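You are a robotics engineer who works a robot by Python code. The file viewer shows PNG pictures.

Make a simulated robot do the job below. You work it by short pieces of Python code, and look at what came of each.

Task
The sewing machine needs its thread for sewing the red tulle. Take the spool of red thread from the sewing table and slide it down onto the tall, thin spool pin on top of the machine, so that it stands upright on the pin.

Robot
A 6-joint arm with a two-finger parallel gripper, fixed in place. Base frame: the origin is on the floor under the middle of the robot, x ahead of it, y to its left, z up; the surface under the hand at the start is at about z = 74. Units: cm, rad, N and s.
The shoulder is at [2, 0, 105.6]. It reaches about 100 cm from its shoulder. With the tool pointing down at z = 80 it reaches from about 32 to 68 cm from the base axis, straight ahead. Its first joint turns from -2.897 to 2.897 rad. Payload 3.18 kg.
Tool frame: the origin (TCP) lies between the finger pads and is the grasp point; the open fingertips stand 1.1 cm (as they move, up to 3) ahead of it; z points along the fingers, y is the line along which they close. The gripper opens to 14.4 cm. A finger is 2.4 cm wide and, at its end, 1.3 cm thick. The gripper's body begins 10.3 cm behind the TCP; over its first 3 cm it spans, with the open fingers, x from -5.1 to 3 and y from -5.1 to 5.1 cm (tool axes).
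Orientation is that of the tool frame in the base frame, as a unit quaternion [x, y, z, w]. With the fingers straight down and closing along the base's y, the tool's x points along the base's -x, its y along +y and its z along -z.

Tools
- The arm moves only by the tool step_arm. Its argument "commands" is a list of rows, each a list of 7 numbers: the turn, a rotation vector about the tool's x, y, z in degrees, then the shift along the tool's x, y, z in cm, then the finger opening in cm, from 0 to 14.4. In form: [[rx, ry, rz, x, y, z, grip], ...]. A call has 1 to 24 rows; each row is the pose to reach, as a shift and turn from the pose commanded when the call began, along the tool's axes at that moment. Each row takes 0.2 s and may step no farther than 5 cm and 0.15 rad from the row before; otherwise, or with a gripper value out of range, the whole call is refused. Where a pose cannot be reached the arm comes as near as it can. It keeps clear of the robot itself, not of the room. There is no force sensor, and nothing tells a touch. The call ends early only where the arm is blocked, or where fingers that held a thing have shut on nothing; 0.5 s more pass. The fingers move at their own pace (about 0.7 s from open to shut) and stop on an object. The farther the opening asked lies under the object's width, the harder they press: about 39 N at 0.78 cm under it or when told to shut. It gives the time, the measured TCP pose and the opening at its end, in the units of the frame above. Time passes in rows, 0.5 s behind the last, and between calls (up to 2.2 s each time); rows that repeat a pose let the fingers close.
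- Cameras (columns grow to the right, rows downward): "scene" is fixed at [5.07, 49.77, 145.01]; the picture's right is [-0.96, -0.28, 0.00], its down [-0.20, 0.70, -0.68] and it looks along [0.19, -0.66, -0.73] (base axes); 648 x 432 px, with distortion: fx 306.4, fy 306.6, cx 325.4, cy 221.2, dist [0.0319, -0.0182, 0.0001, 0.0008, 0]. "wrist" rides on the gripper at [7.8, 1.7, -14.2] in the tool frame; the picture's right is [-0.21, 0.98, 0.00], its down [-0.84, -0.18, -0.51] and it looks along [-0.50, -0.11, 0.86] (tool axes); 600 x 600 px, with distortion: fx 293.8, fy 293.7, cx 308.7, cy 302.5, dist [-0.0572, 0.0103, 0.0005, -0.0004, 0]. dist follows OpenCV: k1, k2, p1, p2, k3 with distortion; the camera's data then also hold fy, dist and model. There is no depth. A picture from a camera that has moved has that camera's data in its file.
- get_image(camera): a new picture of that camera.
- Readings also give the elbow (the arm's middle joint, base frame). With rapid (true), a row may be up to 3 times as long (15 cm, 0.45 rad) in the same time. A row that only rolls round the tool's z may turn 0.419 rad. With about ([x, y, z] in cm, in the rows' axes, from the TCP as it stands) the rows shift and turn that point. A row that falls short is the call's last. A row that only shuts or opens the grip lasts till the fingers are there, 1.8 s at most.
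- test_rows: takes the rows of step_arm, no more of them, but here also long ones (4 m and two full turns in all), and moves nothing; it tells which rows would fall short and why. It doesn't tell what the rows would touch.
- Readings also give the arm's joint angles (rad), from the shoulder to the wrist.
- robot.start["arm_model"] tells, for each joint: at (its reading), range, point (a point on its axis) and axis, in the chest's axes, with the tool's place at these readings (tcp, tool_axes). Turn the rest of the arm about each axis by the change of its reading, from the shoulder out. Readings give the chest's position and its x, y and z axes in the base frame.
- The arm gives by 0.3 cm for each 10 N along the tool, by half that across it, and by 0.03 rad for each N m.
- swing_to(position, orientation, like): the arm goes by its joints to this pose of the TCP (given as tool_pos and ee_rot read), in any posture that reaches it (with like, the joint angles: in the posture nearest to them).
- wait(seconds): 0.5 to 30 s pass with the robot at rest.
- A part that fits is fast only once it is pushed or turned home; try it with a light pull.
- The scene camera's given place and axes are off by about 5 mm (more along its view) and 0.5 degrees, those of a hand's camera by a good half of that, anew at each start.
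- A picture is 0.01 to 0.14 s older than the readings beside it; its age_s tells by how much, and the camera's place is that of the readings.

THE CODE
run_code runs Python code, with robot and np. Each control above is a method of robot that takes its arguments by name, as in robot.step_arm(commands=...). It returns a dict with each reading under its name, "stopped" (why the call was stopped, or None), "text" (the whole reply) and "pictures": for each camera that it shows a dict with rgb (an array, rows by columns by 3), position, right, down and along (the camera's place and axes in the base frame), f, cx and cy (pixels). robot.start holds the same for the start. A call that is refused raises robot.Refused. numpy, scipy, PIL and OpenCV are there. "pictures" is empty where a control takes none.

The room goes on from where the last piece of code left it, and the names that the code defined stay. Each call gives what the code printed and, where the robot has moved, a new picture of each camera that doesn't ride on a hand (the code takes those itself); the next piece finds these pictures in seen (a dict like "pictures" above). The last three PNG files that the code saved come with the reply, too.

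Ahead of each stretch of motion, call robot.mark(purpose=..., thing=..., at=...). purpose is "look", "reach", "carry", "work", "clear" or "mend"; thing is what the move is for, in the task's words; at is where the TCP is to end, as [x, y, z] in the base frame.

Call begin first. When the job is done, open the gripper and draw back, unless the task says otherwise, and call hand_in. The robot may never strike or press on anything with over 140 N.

Request:
begin()

```text
The code runs in /workdir/runs/start0.
time_s: 0.0
tool_pos: [43.78, 3.23, 95.74]
ee_rot: [0.0, 1.0, 0.001, 0.0]
finger_gap: 14.35
joint angles: [-0.077, 0.281, 0.0, 2.039, 0.0, 0.822, 0.079]
elbow: [16.83, 1.11, 142.48]
chest position: [-0.01, 0.04, 105.62]
chest axes: [[1.0, 0.0, 0.0], [0.0, 1.0, 0.0], [0.0, 0.0, 1.0]]
at 0 s; pictures: scene
```

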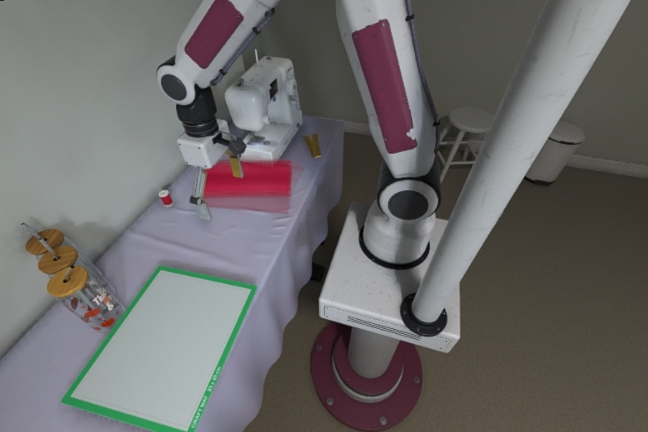

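```python
from PIL import Image
import cv2
print(robot.start.keys())
print(robot.start['arm_model'])
print(robot.start['text'])
s=robot.get_image(camera='scene'); w=robot.get_image(camera='wrist')
S0=s['pictures']['scene']; W0=w['pictures']['wrist']
for P in (S0,W0): print({k:v for k,v in P.items() if k!='rgb'})
Image.fromarray(S0['rgb']).resize((1620,1080),Image.LANCZOS).save('s.png')
Image.fromarray(W0['rgb']).resize((1200,1200),Image.LANCZOS).save('w.png')
Image.fromarray(S0['rgb'][30:230,140:340]).resize((1200,1200),Image.BICUBIC).save('sc.png')
```

```text
dict_keys(['stopped', 'text', 'time_s', 'tool_pos', 'ee_rot', 'finger_gap', 'joint angles', 'elbow', 'chest position', 'chest axes', 'pictures', 'arm_model'])
{'at': [-0.07767, 0.2817, 0.0, 2.03785, 0.0, 0.82205, 0.07767], 'range': [[-2.86234, 2.86234], [-1.46608, 2.05949], [0.0, 0.0], [0.03491, 2.56563], [-2.86234, 2.86234], [-2.00713, 0.95993], [-3.00197, 3.00197]], 'point': [[2.0, 0.0, -16.84], [2.0, 0.0, 0.0], [5.27, 0.25, 11.34], [16.57, 1.13, 36.73], [27.03, 1.95, 32.21], [43.75, 3.25, 16.63], [43.75, 3.25, 9.63]], 'axis': [[0.0, 0.0, -1.0], [-0.0776, 0.997, 0.0], [0.0, 0.0, 0.0], [-0.0776, 0.997, 0.0], [0.7304, 0.0568, -0.6807], [-0.0776, 0.997, 0.0], [0.0, 0.0, -1.0]], 'slides': [False, False, False, False, False, False, False], 'tcp': [43.75, 3.25, -9.97], 'tool_axes': [[-1.0, 0.0, 0.0], [0.0, 1.0, 0.0], [0.0, 0.0, -1.0]]}
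time_s: 0.0
tool_pos: [43.78, 3.23, 95.74]
ee_rot: [0.0, 1.0, 0.001, 0.0]
finger_gap: 14.35
joint angles: [-0.077, 0.281, 0.0, 2.039, 0.0, 0.822, 0.079]
elbow: [16.83, 1.11, 142.48]
chest position: [-0.01, 0.04, 105.62]
chest axes: [[1.0, 0.0, 0.0], [0.0, 1.0, 0.0], [0.0, 0.0, 1.0]]
{'position': array([  5.07,  49.77, 145.01]), 'right': array([-0.9602, -0.2793,  0.    ]), 'down': array([-0.2037,  0.7001, -0.6844]), 'along': array([ 0.1912, -0.6572, -0.7291]), 'f': 306.4, 'cx': 325.4, 'cy': 221.2, 'fy': 306.6, 'dist': array([ 0.0319, -0.0182,  0.0001,  0.0008,  0.    ]), 'model': 'radial', 'age_s': 0.037}
{'position': array([ 35.93,   4.8 , 109.84]), 'right': array([2.089e-01, 9.780e-01, 2.000e-04]), 'down': array([ 0.8429, -0.1801,  0.5071]), 'along': array([ 0.4959, -0.1058, -0.8619]), 'f': 293.8, 'cx': 308.7, 'cy': 302.5, 'fy': 293.7, 'dist': array([-0.0572,  0.0103,  0.0005, -0.0004,  0.    ]), 'model': 'radial', 'age_s': 0.049}
at 0 s; pictures: s.png, w.png, sc.png
```

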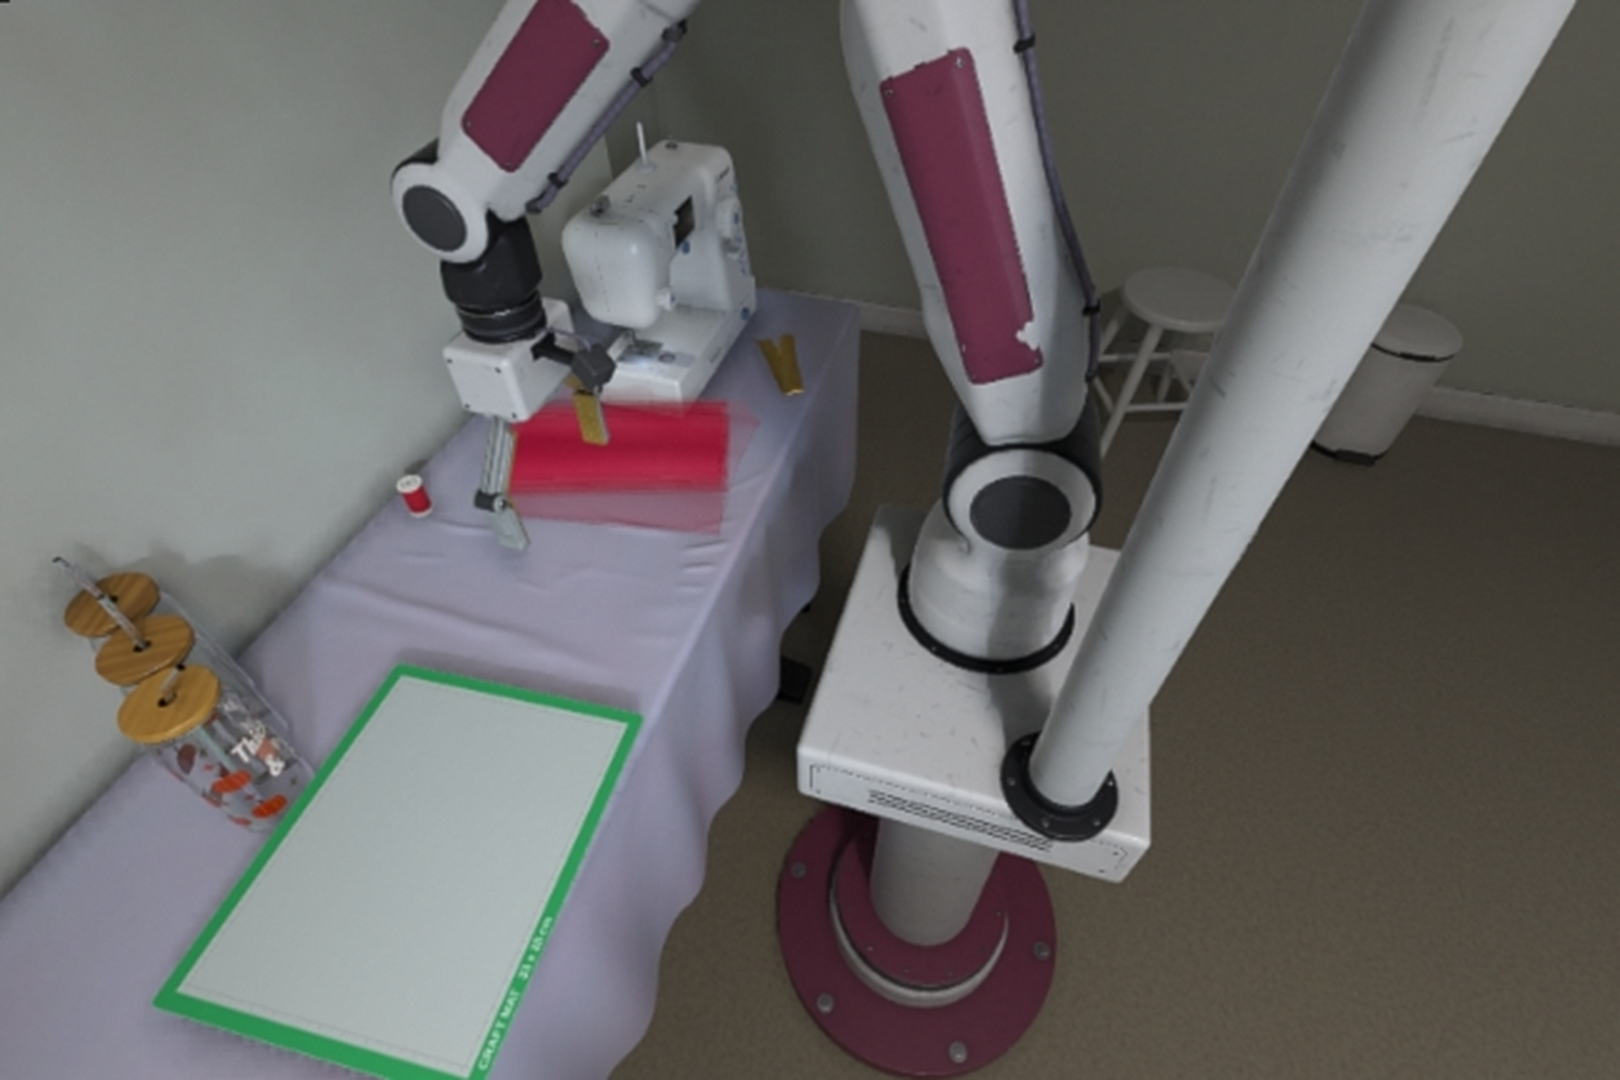

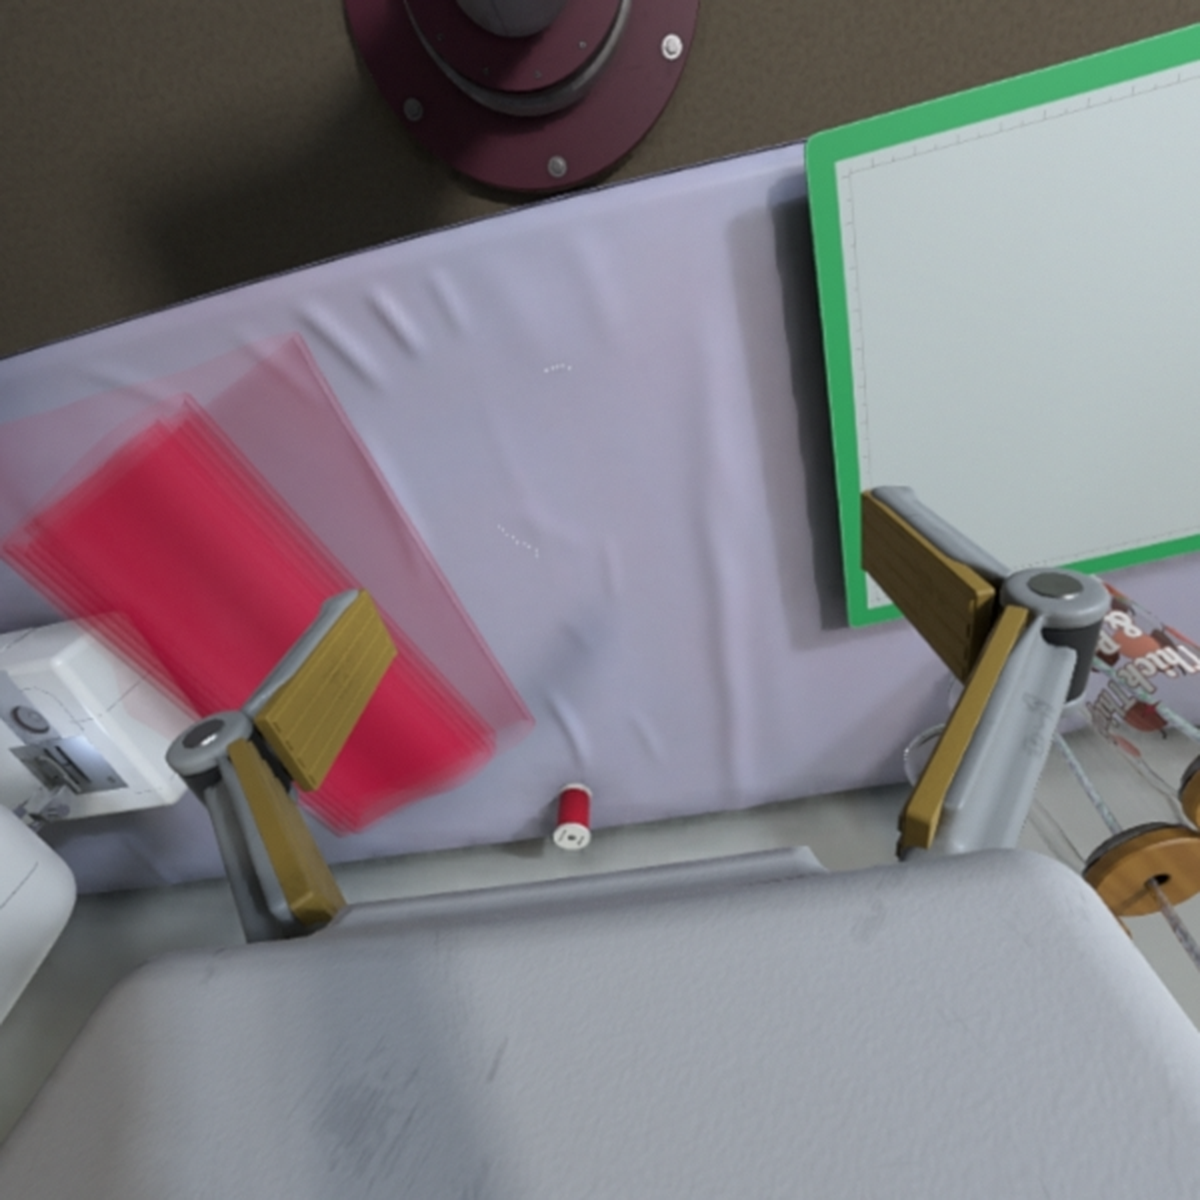

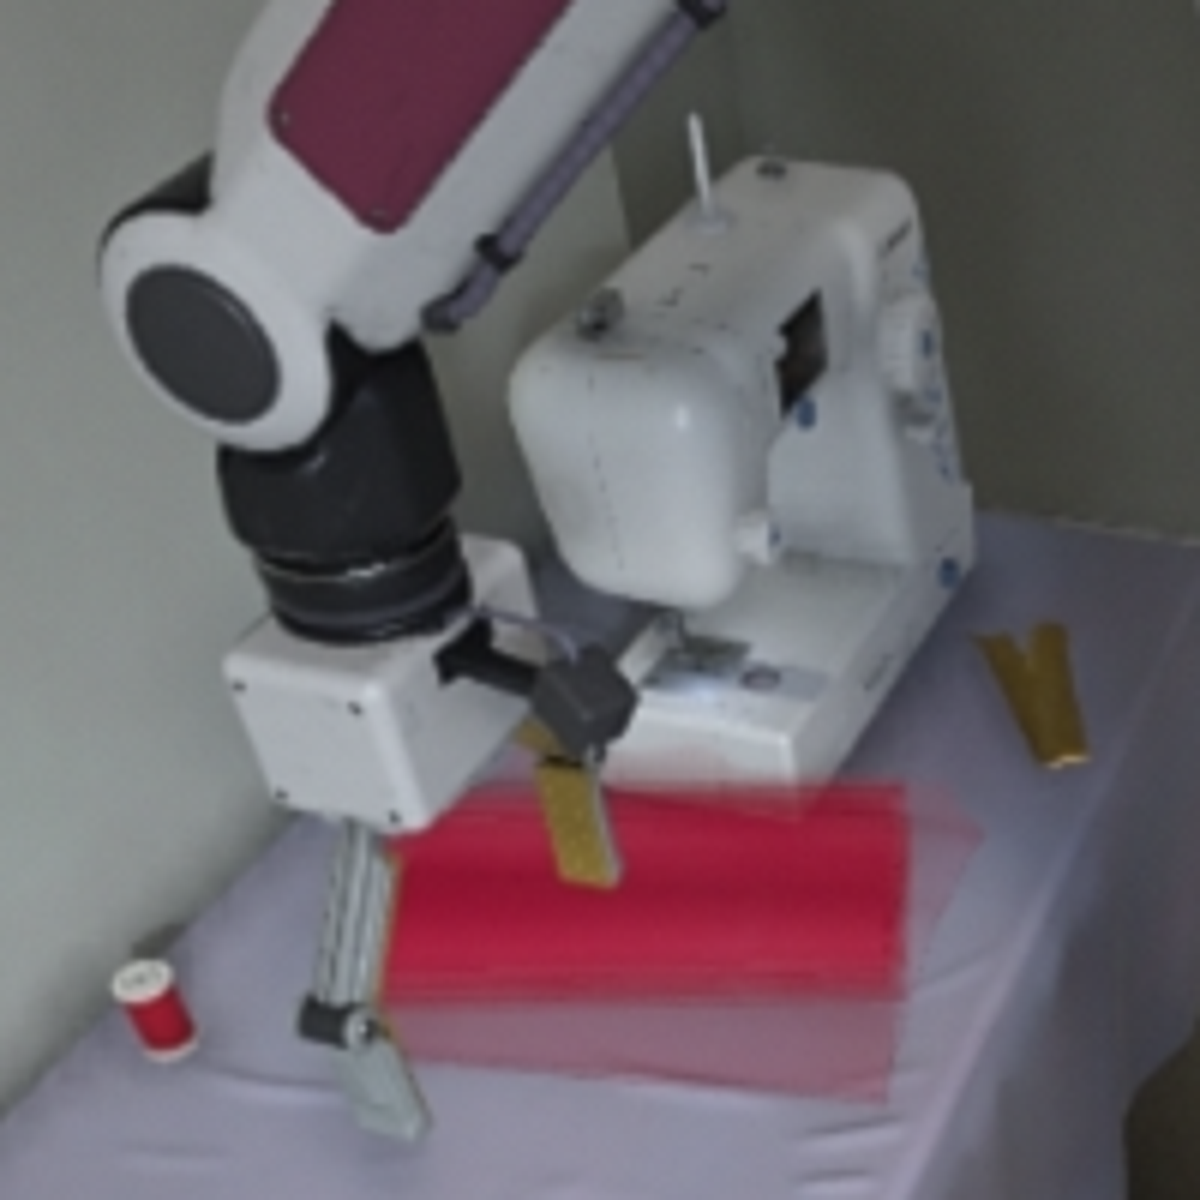

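```python
from scipy.spatial.transform import Rotation as Rot
from PIL import ImageDraw
def Kof(P): return np.array([[P['f'],0,P['cx']],[0,P['fy'],P['cy']],[0,0,1.]])
def Rof(P): return np.stack([P['right'],P['down'],P['along']],1)
def ray(P,u,v):
    p=cv2.undistortPointsIter(np.array([[[u,v]]],float),Kof(P),np.array(P['dist'],float),None,None,(3,100,1e-9))[0,0]
    d=Rof(P)@np.array([p[0],p[1],1.]); return np.array(P['position'],float),d/np.linalg.norm(d)
def proj(P,X):
    X=np.atleast_2d(np.array(X,float)); c=(X-P['position'])@Rof(P)
    return cv2.projectPoints(c,np.zeros(3),np.zeros(3),Kof(P),np.array(P['dist'],float))[0][:,0]
def onz(P,u,v,z):
    o,d=ray(P,u,v); return o+d*(z-o[2])/d[2]
def tri(rs):
    A=np.zeros((3,3));b=np.zeros(3)
    for o,d in rs:
        M=np.eye(3)-np.outer(d,d);A+=M;b+=M@o
    X=np.linalg.solve(A,b)
    return X,[float(np.linalg.norm(np.cross(X-o,d))) for o,d in rs]
def crop(P,u,v,h,name,size=1000,pts=None,gain=1.0,step=None):
    u0=int(round(u-h));v0=int(round(v-h));n=2*h
    im=Image.fromarray(np.clip(P['rgb']*gain,0,255).astype(np.uint8)).crop((u0,v0,u0+n,v0+n)).resize((size,size),Image.BICUBIC)
    k=size/n; D=ImageDraw.Draw(im)
    st=step or (5 if h<=25 else 10 if h<=60 else 20)
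    for a in range((u0//st+1)*st,u0+n,st):
        x=(a-u0+.5)*k; D.line([x,0,x,12],fill='yellow'); D.text((x+2,12),str(a),fill='yellow')
    for a in range((v0//st+1)*st,v0+n,st):
        y=(a-v0+.5)*k; D.line([0,y,12,y],fill='yellow'); D.text((14,y-4),str(a),fill='yellow')
    if pts is not None:
        for a,b in pts:
            x=(a-u0+.5)*k;y=(b-v0+.5)*k; D.ellipse([x-2,y-2,x+2,y+2],fill='lime')
    im.save(name); print(name,'u = %.3f + x/%.3f, v = %.3f + y/%.3f'%(u0-.5,k,v0-.5,k))
crop(S0,165,198,20,'a.png');crop(W0,286,408,25,'b.png');crop(S0,260,62,25,'c.png')
```

```text
a.png u = 144.500 + x/25.000, v = 177.500 + y/25.000
b.png u = 260.500 + x/20.000, v = 382.500 + y/20.000
c.png u = 234.500 + x/20.000, v = 36.500 + y/20.000
at 0 s; pictures: a.png, b.png, c.png
```

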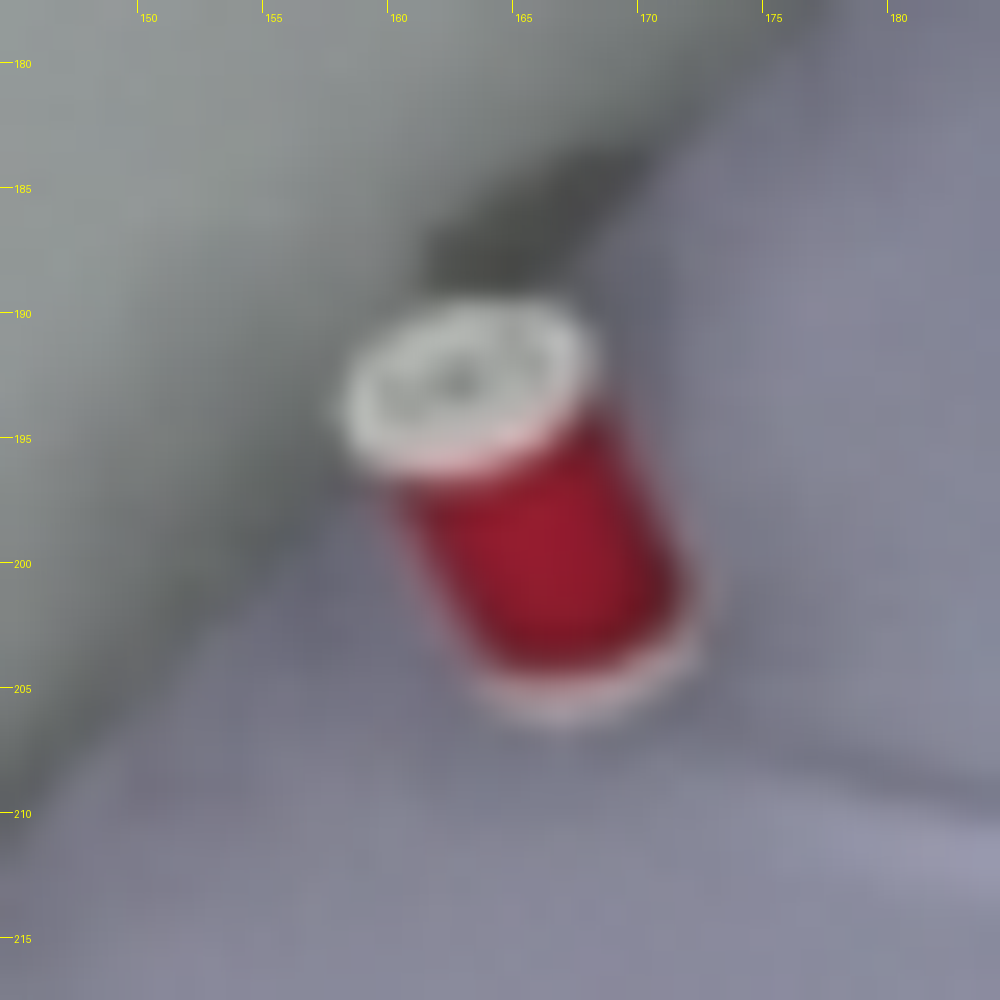

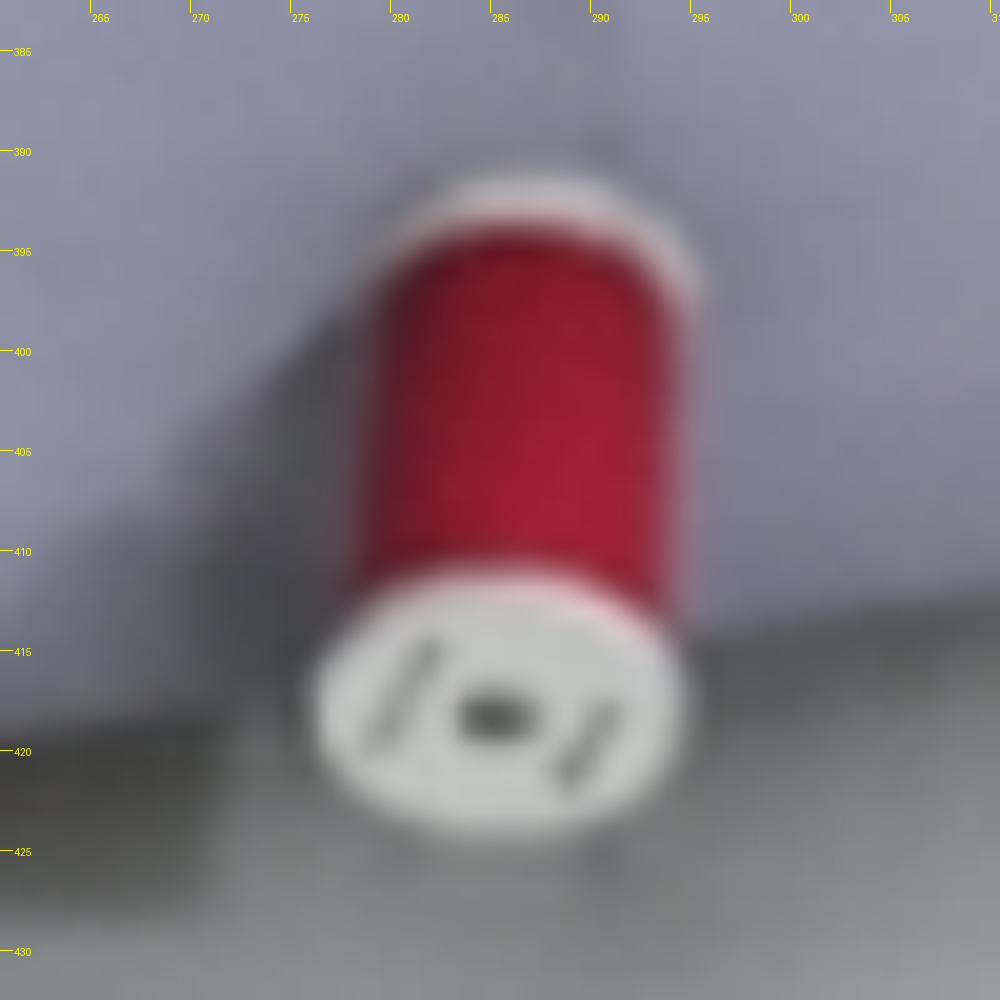

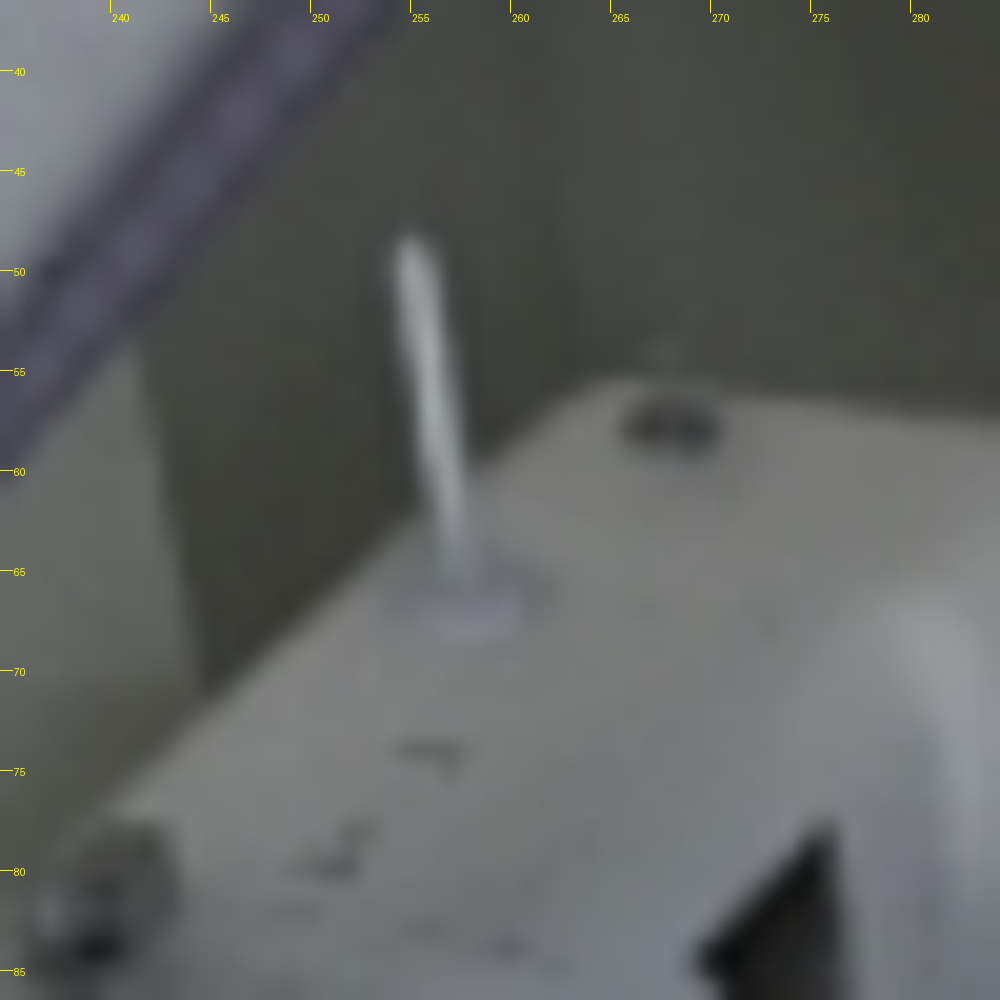

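```python
np.set_printoptions(precision=3,suppress=True)
top,e=tri([ray(S0,162.9,192.9),ray(W0,285.3,418.3)]);print('top',top,e)
print('bottom',tri([ray(S0,167.8,203),ray(W0,287.1,397.8)]))
print('diam', np.linalg.norm(onz(W0,276,418.3,top[2])-onz(W0,294.8,417.6,top[2])))
print('mat corners',tri([ray(S0,642/2.5-.5,716/2.5-.5),ray(W0,806/2-.5,136/2-.5)]),tri([ray(S0,398/2.5-.5,664/2.5-.5),ray(W0,849/2-.5,628/2-.5)]))
print('tulle corner',tri([ray(S0,720/2.5-.5,533/2.5-.5),ray(W0,299/2-.5,334/2-.5)]))
print('bobbin',tri([ray(S0,139.5+762/6,29.5+678/6),ray(W0,30/2-.5,718/2-.5)]))
for uv in [(300,414),(270,418),(400,397),(180,430),(50,446)]: print('table back',onz(W0,*uv,74))
for uv in [(150,206),(175,181),(100,255),(20,342)]: print('table back s',onz(S0,*uv,74))
for z in (98,100,102,104,106,108): print(z,'pin base',onz(S0,257.5,66,z),'tip',onz(S0,255,48.5,z+5.5))
for uv in [(139.5+800/6,29.5+810/6),(139.5+972/6,29.5+570/6)]: print('machine base',onz(S0,*uv,74))
for uv in [(534/2,720/2),(495/2,750/2),(345/2,835/2)]: print('tulle',onz(W0,*uv,74),onz(W0,*uv,78))
```

```text
top [77.07  -8.137 77.219] [0.5841984329586319, 0.5841984329585925]
bottom (array([76.904, -7.986, 72.894]), [0.6081110239557798, 0.608111023955775])
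diam 3.2024790941074603
mat corners (array([32.922, 14.623, 76.979]), [0.6249627124813599, 0.6249627124813635]) (array([61.091, 15.973, 76.112]), [0.5933262229838693, 0.5933262229838764])
tulle corner (array([ 35.332, -12.049,  76.79 ]), [0.13096208046207525, 0.13096208046208607])
bobbin (array([ 50.463, -33.41 ,  85.613]), [0.47167606555465086, 0.4716760655546235])
table back [79.508 -6.137 74.   ]
table back [ 79.469 -11.865  74.   ]
table back [78.913 12.157 74.   ]
table back [ 79.554 -30.211  74.   ]
table back [ 79.74  -60.989  74.   ]
table back s [81.353 -4.647 74.   ]
table back s [ 81.24  -18.159  74.   ]
table back s [81.78  16.417 74.   ]
table back s [80.601 41.994 74.   ]
98 pin base [ 66.696 -65.855  98.   ] tip [ 67.765 -68.03  103.5  ]
100 pin base [ 64.074 -60.936 100.   ] tip [ 64.744 -62.354 105.5  ]
102 pin base [ 61.452 -56.016 102.   ] tip [ 61.723 -56.678 107.5  ]
104 pin base [ 58.83  -51.097 104.   ] tip [ 58.702 -51.003 109.5  ]
106 pin base [ 56.208 -46.178 106.   ] tip [ 55.682 -45.327 111.5  ]
108 pin base [ 53.587 -41.259 108.   ] tip [ 52.661 -39.651 113.5  ]
machine base [ 51.409 -37.248  74.   ]
machine base [ 50.673 -68.464  74.   ]
tulle [65.625 -8.381 74.   ] [62.311 -6.91  78.   ]
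tulle [ 68.13  -12.499  74.   ] [ 64.536 -10.569  78.   ]
tulle [ 75.795 -29.976  74.   ] [ 71.346 -26.095  78.   ]
at 0 s; pictures: none, as the robot has not moved
```

```python
print(tri([ray(S0,727/2.5-.5,492/2.5-.5),ray(W0,190/2-.5,395/2-.5)]))
print(tri([ray(S0,727/2.5-.5,403/2.5-.5),ray(W0,0/2-.5,550/2-.5)]))
def Rtool(th,yaw):
    th=np.radians(th)
    R=np.array([[-np.cos(th),0,-np.sin(th)],[0,1,0],[np.sin(th),0,-np.cos(th)]]).T
    return Rot.from_euler('z',yaw,degrees=True).as_matrix()@R
cmd_p=np.array([43.75,3.25,95.68]); cmd_R=Rtool(0,0); cmd_g=14.4
def rows_for(poses):
    out=[]
    for p,R,g in poses:
        out.append([*np.degrees(Rot.from_matrix(cmd_R.T@R).as_rotvec()),*(cmd_R.T@(np.array(p)-cmd_p)),g])
    return [[float(x) for x in r] for r in out]
for yaw in (-6,-20,-40):
    ps=[([70,-7.3,85],Rtool(40,-6),7),([76,-8,77.3],Rtool(40,-6),7),([68,-10,100],Rtool(40,-6),7),([60,-25,116],Rtool(40,yaw/2-3),7),([59,-51,116],Rtool(40,yaw),7),([59,-51,107],Rtool(40,yaw),7)]
    print(yaw,robot.test_rows(commands=rows_for(ps))['text'])
```

```text
(array([ 36.769, -18.694,  77.706]), [0.24591102977398463, 0.2459110297739751])
(array([ 41.422, -31.512,  81.673]), [0.039635052541788306, 0.03963505254178727])
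-6 would fall short: row 1, 3 (row 1: the arm can't take that pose from this posture; short by 4.4 cm and 0.105 rad; another posture of the arm reaches the last pose)
-20 would fall short: row 1, 3 (row 1: the arm can't take that pose from this posture; short by 4.4 cm and 0.105 rad; another posture of the arm reaches the last pose)
-40 would fall short: row 1, 3, 4, 5, 6 (row 1: the arm can't take that pose from this posture; short by 4.4 cm and 0.105 rad; another posture of the arm reaches the last pose)
at 0 s; pictures: scene
```

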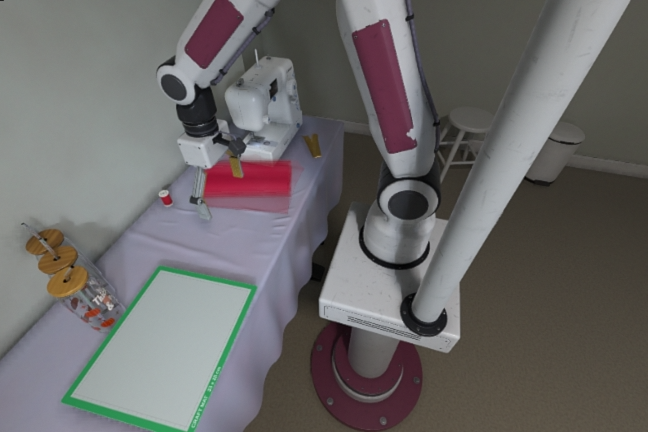

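```python
from scipy.optimize import least_squares
AM=robot.start['arm_model']; q_at=np.array(AM['at']); CH=np.array([0,0,105.6])
def fk(q):
    R=np.eye(3);t=np.zeros(3)
    for i in range(7):
        a=np.array(AM['axis'][i]);
        if not a.any(): continue
        a=a/np.linalg.norm(a);p=np.array(AM['point'][i]);Ri=Rot.from_rotvec(a*(q[i]-q_at[i])).as_matrix()
        t=t+R@(p-Ri@p);R=R@Ri
    return R@np.array(AM['tcp'])+t+CH, R@np.array(AM['tool_axes']).T
idx=[0,1,3,4,5,6]; lo=np.array(AM['range'])[idx,0];hi=np.array(AM['range'])[idx,1]
def ik(p,R,q0):
    def full(x): q=np.zeros(7);q[idx]=x;return q
    def f(x):
        pp,RR=fk(full(x));return np.r_[pp-p,30*Rot.from_matrix(RR.T@R).as_rotvec()]
    r=least_squares(f,np.clip(np.array(q0)[idx],lo+1e-4,hi-1e-4),bounds=(lo,hi));return full(r.x),np.linalg.norm(r.fun)
def rad(p): return np.degrees(np.arctan2(p[1],p[0]-2))
for th in (25,30,33,36,40,45):
    print(th)
    for p in ([76,-8,77.3],[76-8*np.sin(np.radians(th)),-7.5,77.3+8*np.cos(np.radians(th))],[59,-51,114],[61.5,-56.5,112],[63,-59,111]):
        print('  ',np.array(p),*ik(np.array(p),Rtool(th,rad(p)),q_at))
def ony(P,u,v,y):
    o,d=ray(P,u,v); return o+d*(y-o[1])/d[1]
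for y in(-64,-66,-68,-70): print(ony(S0,265,55.5,y),ony(S0,285,57.5,y))
crop(S0,265,110,62,'a.png',size=1240,gain=1.3);crop(W0,60,400,110,'b.png',size=1100)
```

```text
25
   [76.  -8.  77.3] [ 0.108  1.054  0.     1.274  0.     0.378 -0.   ] 3.199005988724334e-14
   [72.619 -7.5   84.55 ] [ 0.106  0.858  0.     1.449  0.     0.398 -0.   ] 1.5181348328020593e-12
   [ 59 -51 114] [ 0.73   0.675  0.     0.965 -0.     0.96  -0.   ] 3.7022513542105564
   [ 61.5 -56.5 112. ] [ 0.76  0.82  0.    0.78 -0.    0.96 -0.  ] 5.2285446033218355
   [ 63 -59 111] [ 0.769  0.893  0.     0.684 -0.     0.96  -0.   ] 6.203523687160916
30
   [76.  -8.  77.3] [ 0.108  1.028  0.     1.376  0.     0.214 -0.   ] 3.196557872045703e-14
   [72.    -7.5   84.228] [ 0.107  0.826  0.     1.573  0.     0.219 -0.   ] 4.5005320376615e-14
   [ 59 -51 114] [ 0.73   0.686  0.     0.93   0.     0.96  -0.   ] 1.4744605958219006
   [ 61.5 -56.5 112. ] [ 0.76   0.838  0.     0.736 -0.     0.96  -0.   ] 3.062264195425761
   [ 63 -59 111] [ 0.769  0.914  0.     0.634 -0.     0.96  -0.   ] 4.08604433011675
33
   [76.  -8.  77.3] [ 0.108  1.017  0.     1.431  0.     0.118 -0.   ] 1.8373391749913196e-11
   [71.643 -7.5   84.009] [ 0.107  0.813  0.     1.64   0.     0.113 -0.   ] 1.3738118404441436e-13
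   [ 59 -51 114] [ 0.73   0.694  0.     0.908  0.     0.96  -0.   ] 0.1420265283644187
   [ 61.5 -56.5 112. ] [ 0.76   0.85   0.     0.708  0.     0.96  -0.   ] 1.7722771357552984
   [ 63 -59 111] [ 0.769  0.929  0.     0.602  0.     0.96  -0.   ] 2.8303101535136848
36
   [76.  -8.  77.3] [ 0.108  1.01   0.     1.481  0.     0.022 -0.   ] 2.9075618107105615e-14
   [71.298 -7.5   83.772] [ 0.108  0.805  0.     1.701  0.001  0.007 -0.001] 6.413130129213147e-14
   [ 59 -51 114] [ 0.73   0.655  0.     0.999  0.     0.86  -0.   ] 6.351216967925011e-13
   [ 61.5 -56.5 112. ] [ 0.76   0.863  0.     0.677  0.     0.96  -0.   ] 0.49099690173297045
   [ 63 -59 111] [ 0.769  0.945  0.     0.567  0.     0.96  -0.   ] 1.588027257503861
40
   [76.  -8.  77.3] [ 0.108  1.007  0.     1.54  -0.    -0.103  0.   ] 4.85407649244882e-13
   [70.858 -7.5   83.428] [ 0.109  0.802  0.     1.776 -0.    -0.134  0.   ] 4.430668146623301e-13
   [ 59 -51 114] [ 0.73   0.606  0.     1.12   0.     0.718 -0.   ] 7.971387974159963e-12
   [ 61.5 -56.5 112. ] [ 0.76   0.812  0.     0.8    0.     0.832 -0.   ] 1.9156680553699082e-10
   [ 63 -59 111] [ 0.769  0.965  0.     0.525  0.     0.953 -0.   ] 6.573358568474638e-12
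45
   [76.  -8.  77.3] [ 0.108  1.011  0.     1.603 -0.    -0.258  0.   ] 6.30540663773901e-11
   [70.343 -7.5   82.957] [ 0.109  0.81   0.     1.856 -0.    -0.311  0.   ] 1.4682883684614838e-14
   [ 59 -51 114] [ 0.73   0.557  0.     1.25   0.     0.549 -0.   ] 2.930702862727155e-14
   [ 61.5 -56.5 112. ] [ 0.76   0.741  0.     0.979  0.     0.636 -0.   ] 7.161356608125644e-15
   [ 63 -59 111] [ 0.769  0.855  0.     0.791  0.     0.71  -0.   ] 4.399080542509599e-11
[ 61.897 -64.    102.876] [ 53.836 -64.    102.97 ]
[ 62.896 -66.    102.136] [ 54.693 -66.    102.231]
[ 63.895 -68.    101.395] [ 55.55  -68.    101.492]
[ 64.894 -70.    100.654] [ 56.407 -70.    100.753]
a.png u = 202.500 + x/10.000, v = 47.500 + y/10.000
b.png u = -50.500 + x/5.000, v = 289.500 + y/5.000
at 0 s; pictures: a.png, b.png
```

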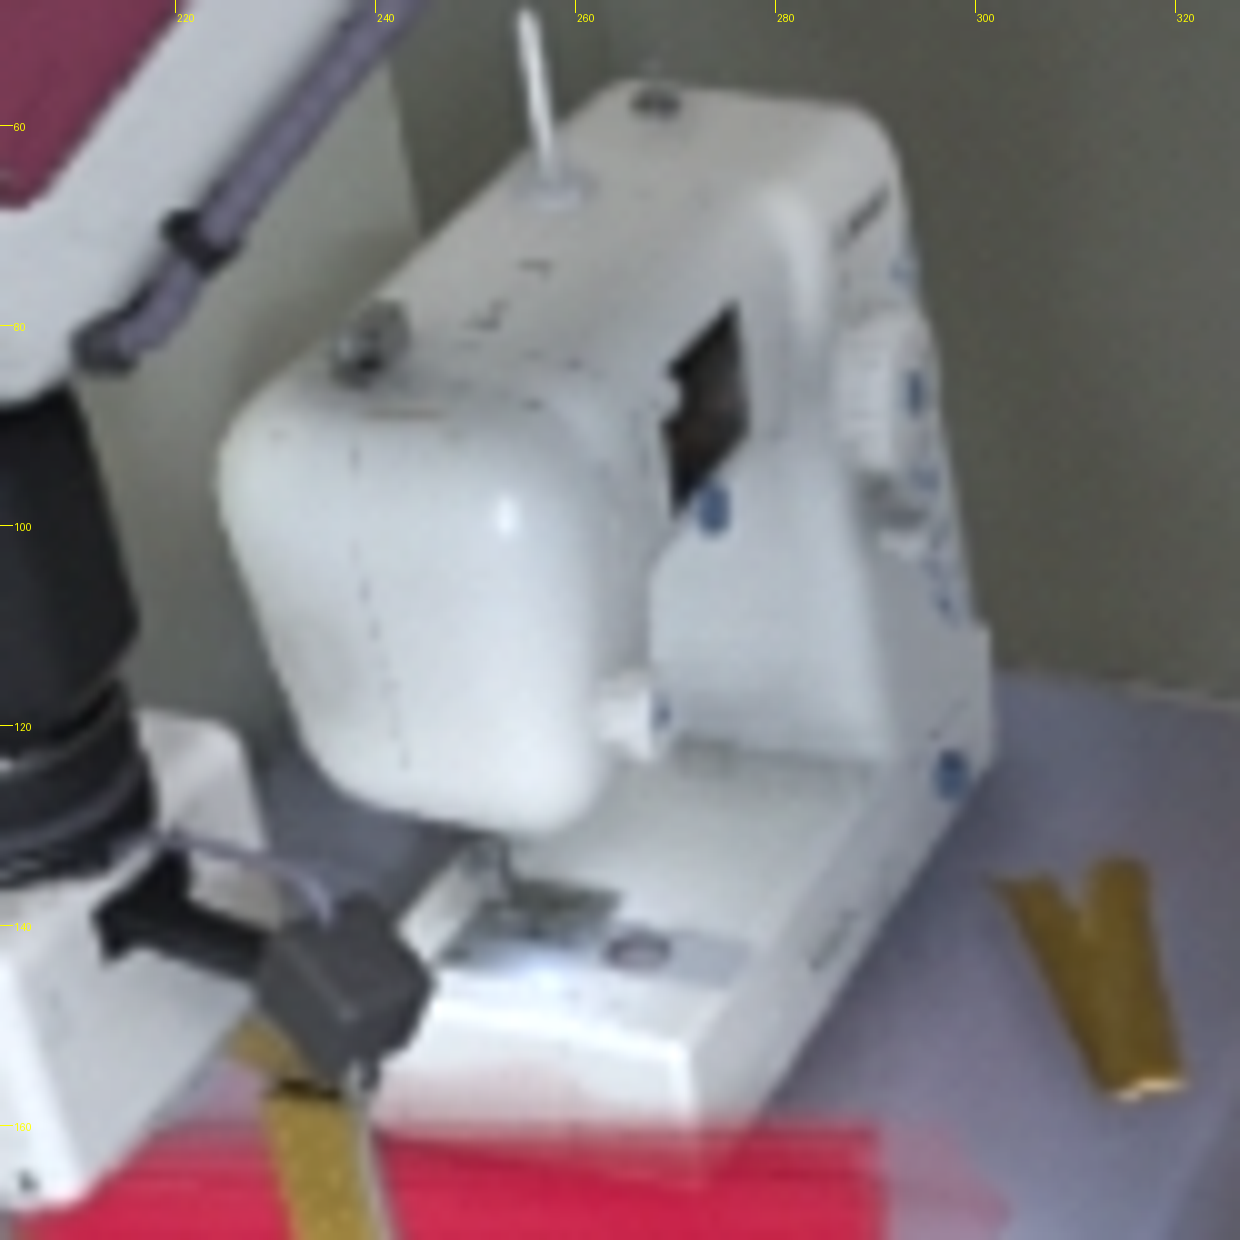

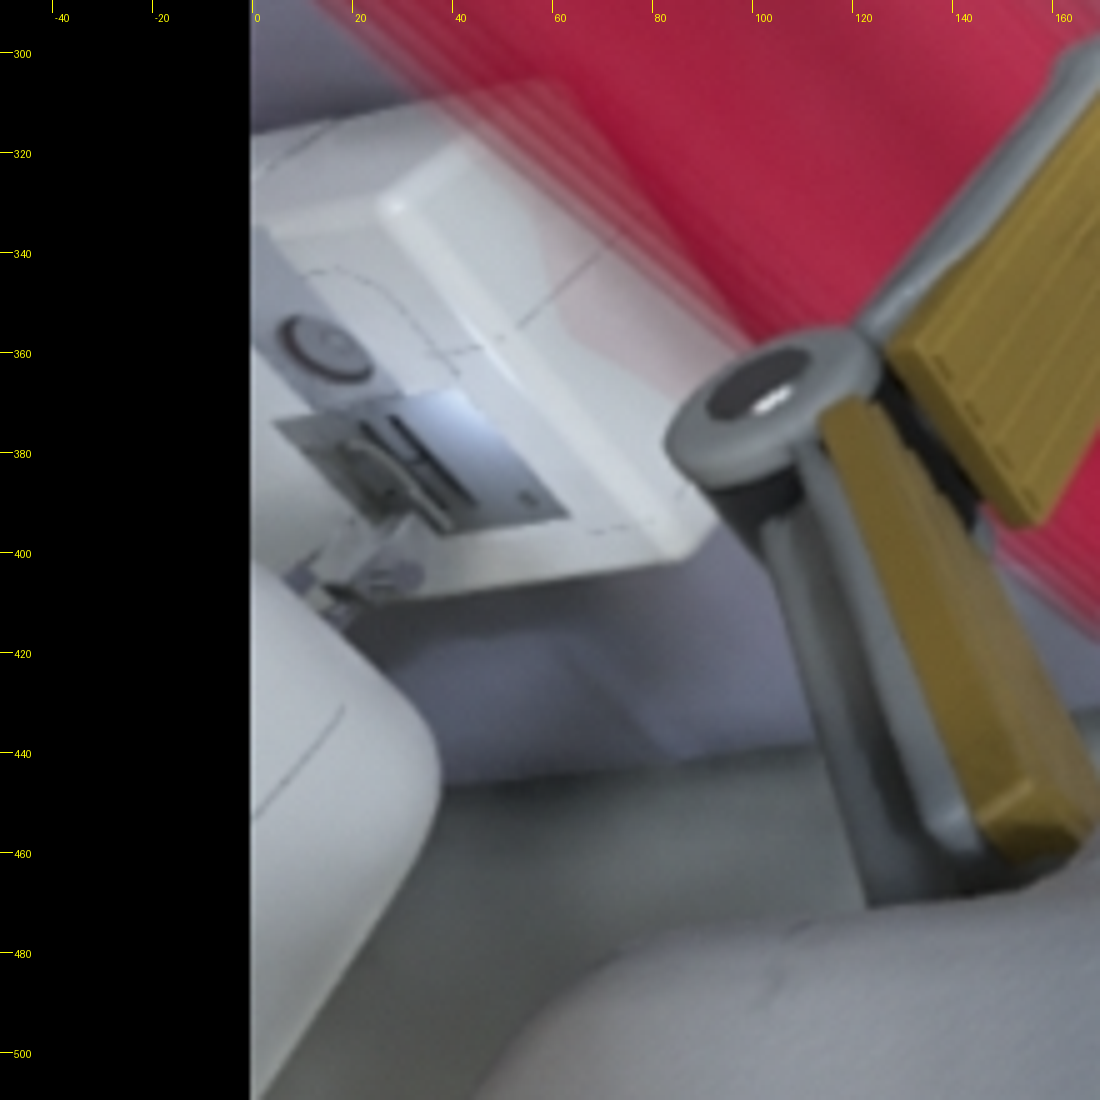

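```python
TH=45
g0=np.array([75.5,-8,77.5]); yaw0=rad(g0); Rg=Rtool(TH,yaw0)
pre=g0-11*Rg[:,2]
qpre,_=ik(pre,Rg,q_at);print(pre,qpre)
camT=np.array([7.8,1.7,-14.2])
def ease(n): t=np.arange(1,n+1)/n; return 0.5*t+0.5*(t*t*(3-2*t))
for n in (9,10,12):
    ps=[(*fk(q_at+(qpre-q_at)*t),14.4+(7-14.4)*t) for t in ease(n)]
    print(n,robot.test_rows(commands=rows_for(ps))['text'])
for p,R,g in ps: print(p,p+R@camT,g)
```

```text
[67.767 -7.158 85.278] [ 0.108  0.725  0.     1.956 -0.    -0.324  0.   ]
9 every row is in reach
10 every row is in reach
12 every row is in reach
[45.307  2.954 94.805] [ 36.95    4.659 108.684] 14.018865740740742
[47.355  2.51  93.752] [ 38.274   4.24  107.165] 13.50925925925926
[49.758  1.906 92.562] [ 39.841   3.691 105.362] 12.896875
[52.376  1.136 91.322] [ 41.568   3.016 103.365] 12.207407407407407
[55.069  0.208 90.108] [ 43.37    2.226 101.263] 11.466550925925926
[57.707 -0.856 88.979] [45.165  1.339 99.141] 10.7
[60.176 -2.016 87.979] [46.879  0.385 97.078] 9.933449074074073
[62.385 -3.22  87.131] [48.447 -0.595 95.144] 9.192592592592593
[64.272 -4.405 86.446] [49.82  -1.555 93.401] 8.503125
[65.802 -5.502 85.917] [50.963 -2.443 91.901] 7.89074074074074
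[66.965 -6.442 85.533] [51.856 -3.204 90.689] 7.38113425925926
[67.767 -7.158 85.278] [52.486 -3.785 89.804] 7.0
at 0 s; pictures: scene
```

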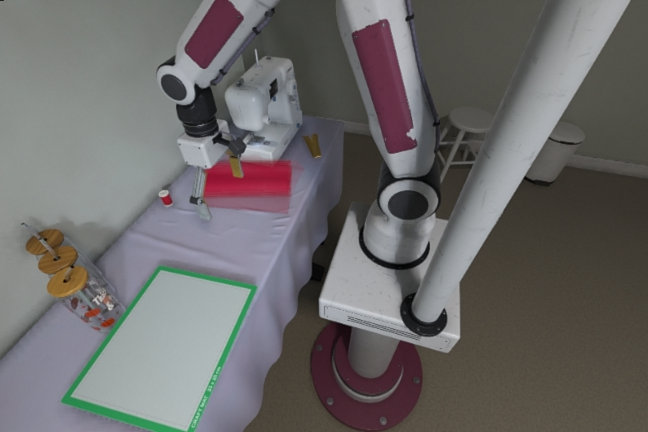

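```python
LOG=[]
def go(ps,test=True):
    global cmd_p,cmd_R,cmd_g,last
    rows=rows_for(ps)
    if test:
        t=robot.test_rows(commands=rows)['text']
        assert 'every row is in reach' in t,t
    r=robot.step_arm(commands=rows); last=r
    print(r['text'],'| stopped:',r['stopped'])
    cmd_p,cmd_R,cmd_g=np.array(ps[-1][0],float),ps[-1][1],ps[-1][2]
    print('pos err',np.array(r['tool_pos'])-cmd_p,'rot err',np.degrees(Rot.from_matrix(Rot.from_quat(r['ee_rot']).as_matrix()@cmd_R.T).as_rotvec()))
    return r
def snap():
    r=robot.get_image(camera='wrist');W=r['pictures']['wrist'];S=robot.get_image(camera='scene')['pictures']['scene']
    LOG.append(dict(W=W,S=S,r=last,cmd=(cmd_p.copy(),cmd_R.copy())))
    Image.fromarray(W['rgb']).resize((1200,1200),Image.LANCZOS).save('w.png');return W,S
robot.mark(purpose='reach',thing='spool of red thread',at=[float(x) for x in g0])
ps=[(*fk(q_at+(qpre-q_at)*t),14.4+(7-14.4)*t) for t in ease(11)]
go(ps);W1,S1=snap()
print({k:v for k,v in W1.items() if k!='rgb'})
u,v=proj(W1,[76,-8,76])[0];crop(W1,u,v,45,'a.png',size=1080)
```

```text
time_s: 2.8
tool_pos: [67.91, -7.17, 85.3]
ee_rot: [0.05, 0.922, -0.022, 0.382]
finger_gap: 6.95
joint angles: [0.106, 0.726, 0.0, 1.955, 0.009, -0.323, -0.007]
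elbow: [30.97, -3.06, 132.39]
joints allow a turn about the tool's z of: [2.967, -2.967]
chest position: [-0.01, 0.04, 105.62]
chest axes: [[1.0, 0.0, 0.0], [0.0, 1.0, 0.0], [0.0, 0.0, 1.0]] | stopped: None
pos err [ 0.143 -0.012  0.022] rot err [-0.137 -0.003 -0.053]
{'position': array([52.51, -3.96, 89.75]), 'right': array([0.253, 0.956, 0.147]), 'down': array([ 0.217, -0.204,  0.955]), 'along': array([ 0.943, -0.21 , -0.259]), 'f': 293.8, 'cx': 308.7, 'cy': 302.5, 'fy': 293.7, 'dist': array([-0.057,  0.01 ,  0.001, -0.   ,  0.   ]), 'model': 'radial', 'age_s': 0.046}
a.png u = 263.500 + x/12.000, v = 177.500 + y/12.000
at 3 s; pictures: scene, w.png, a.png
```

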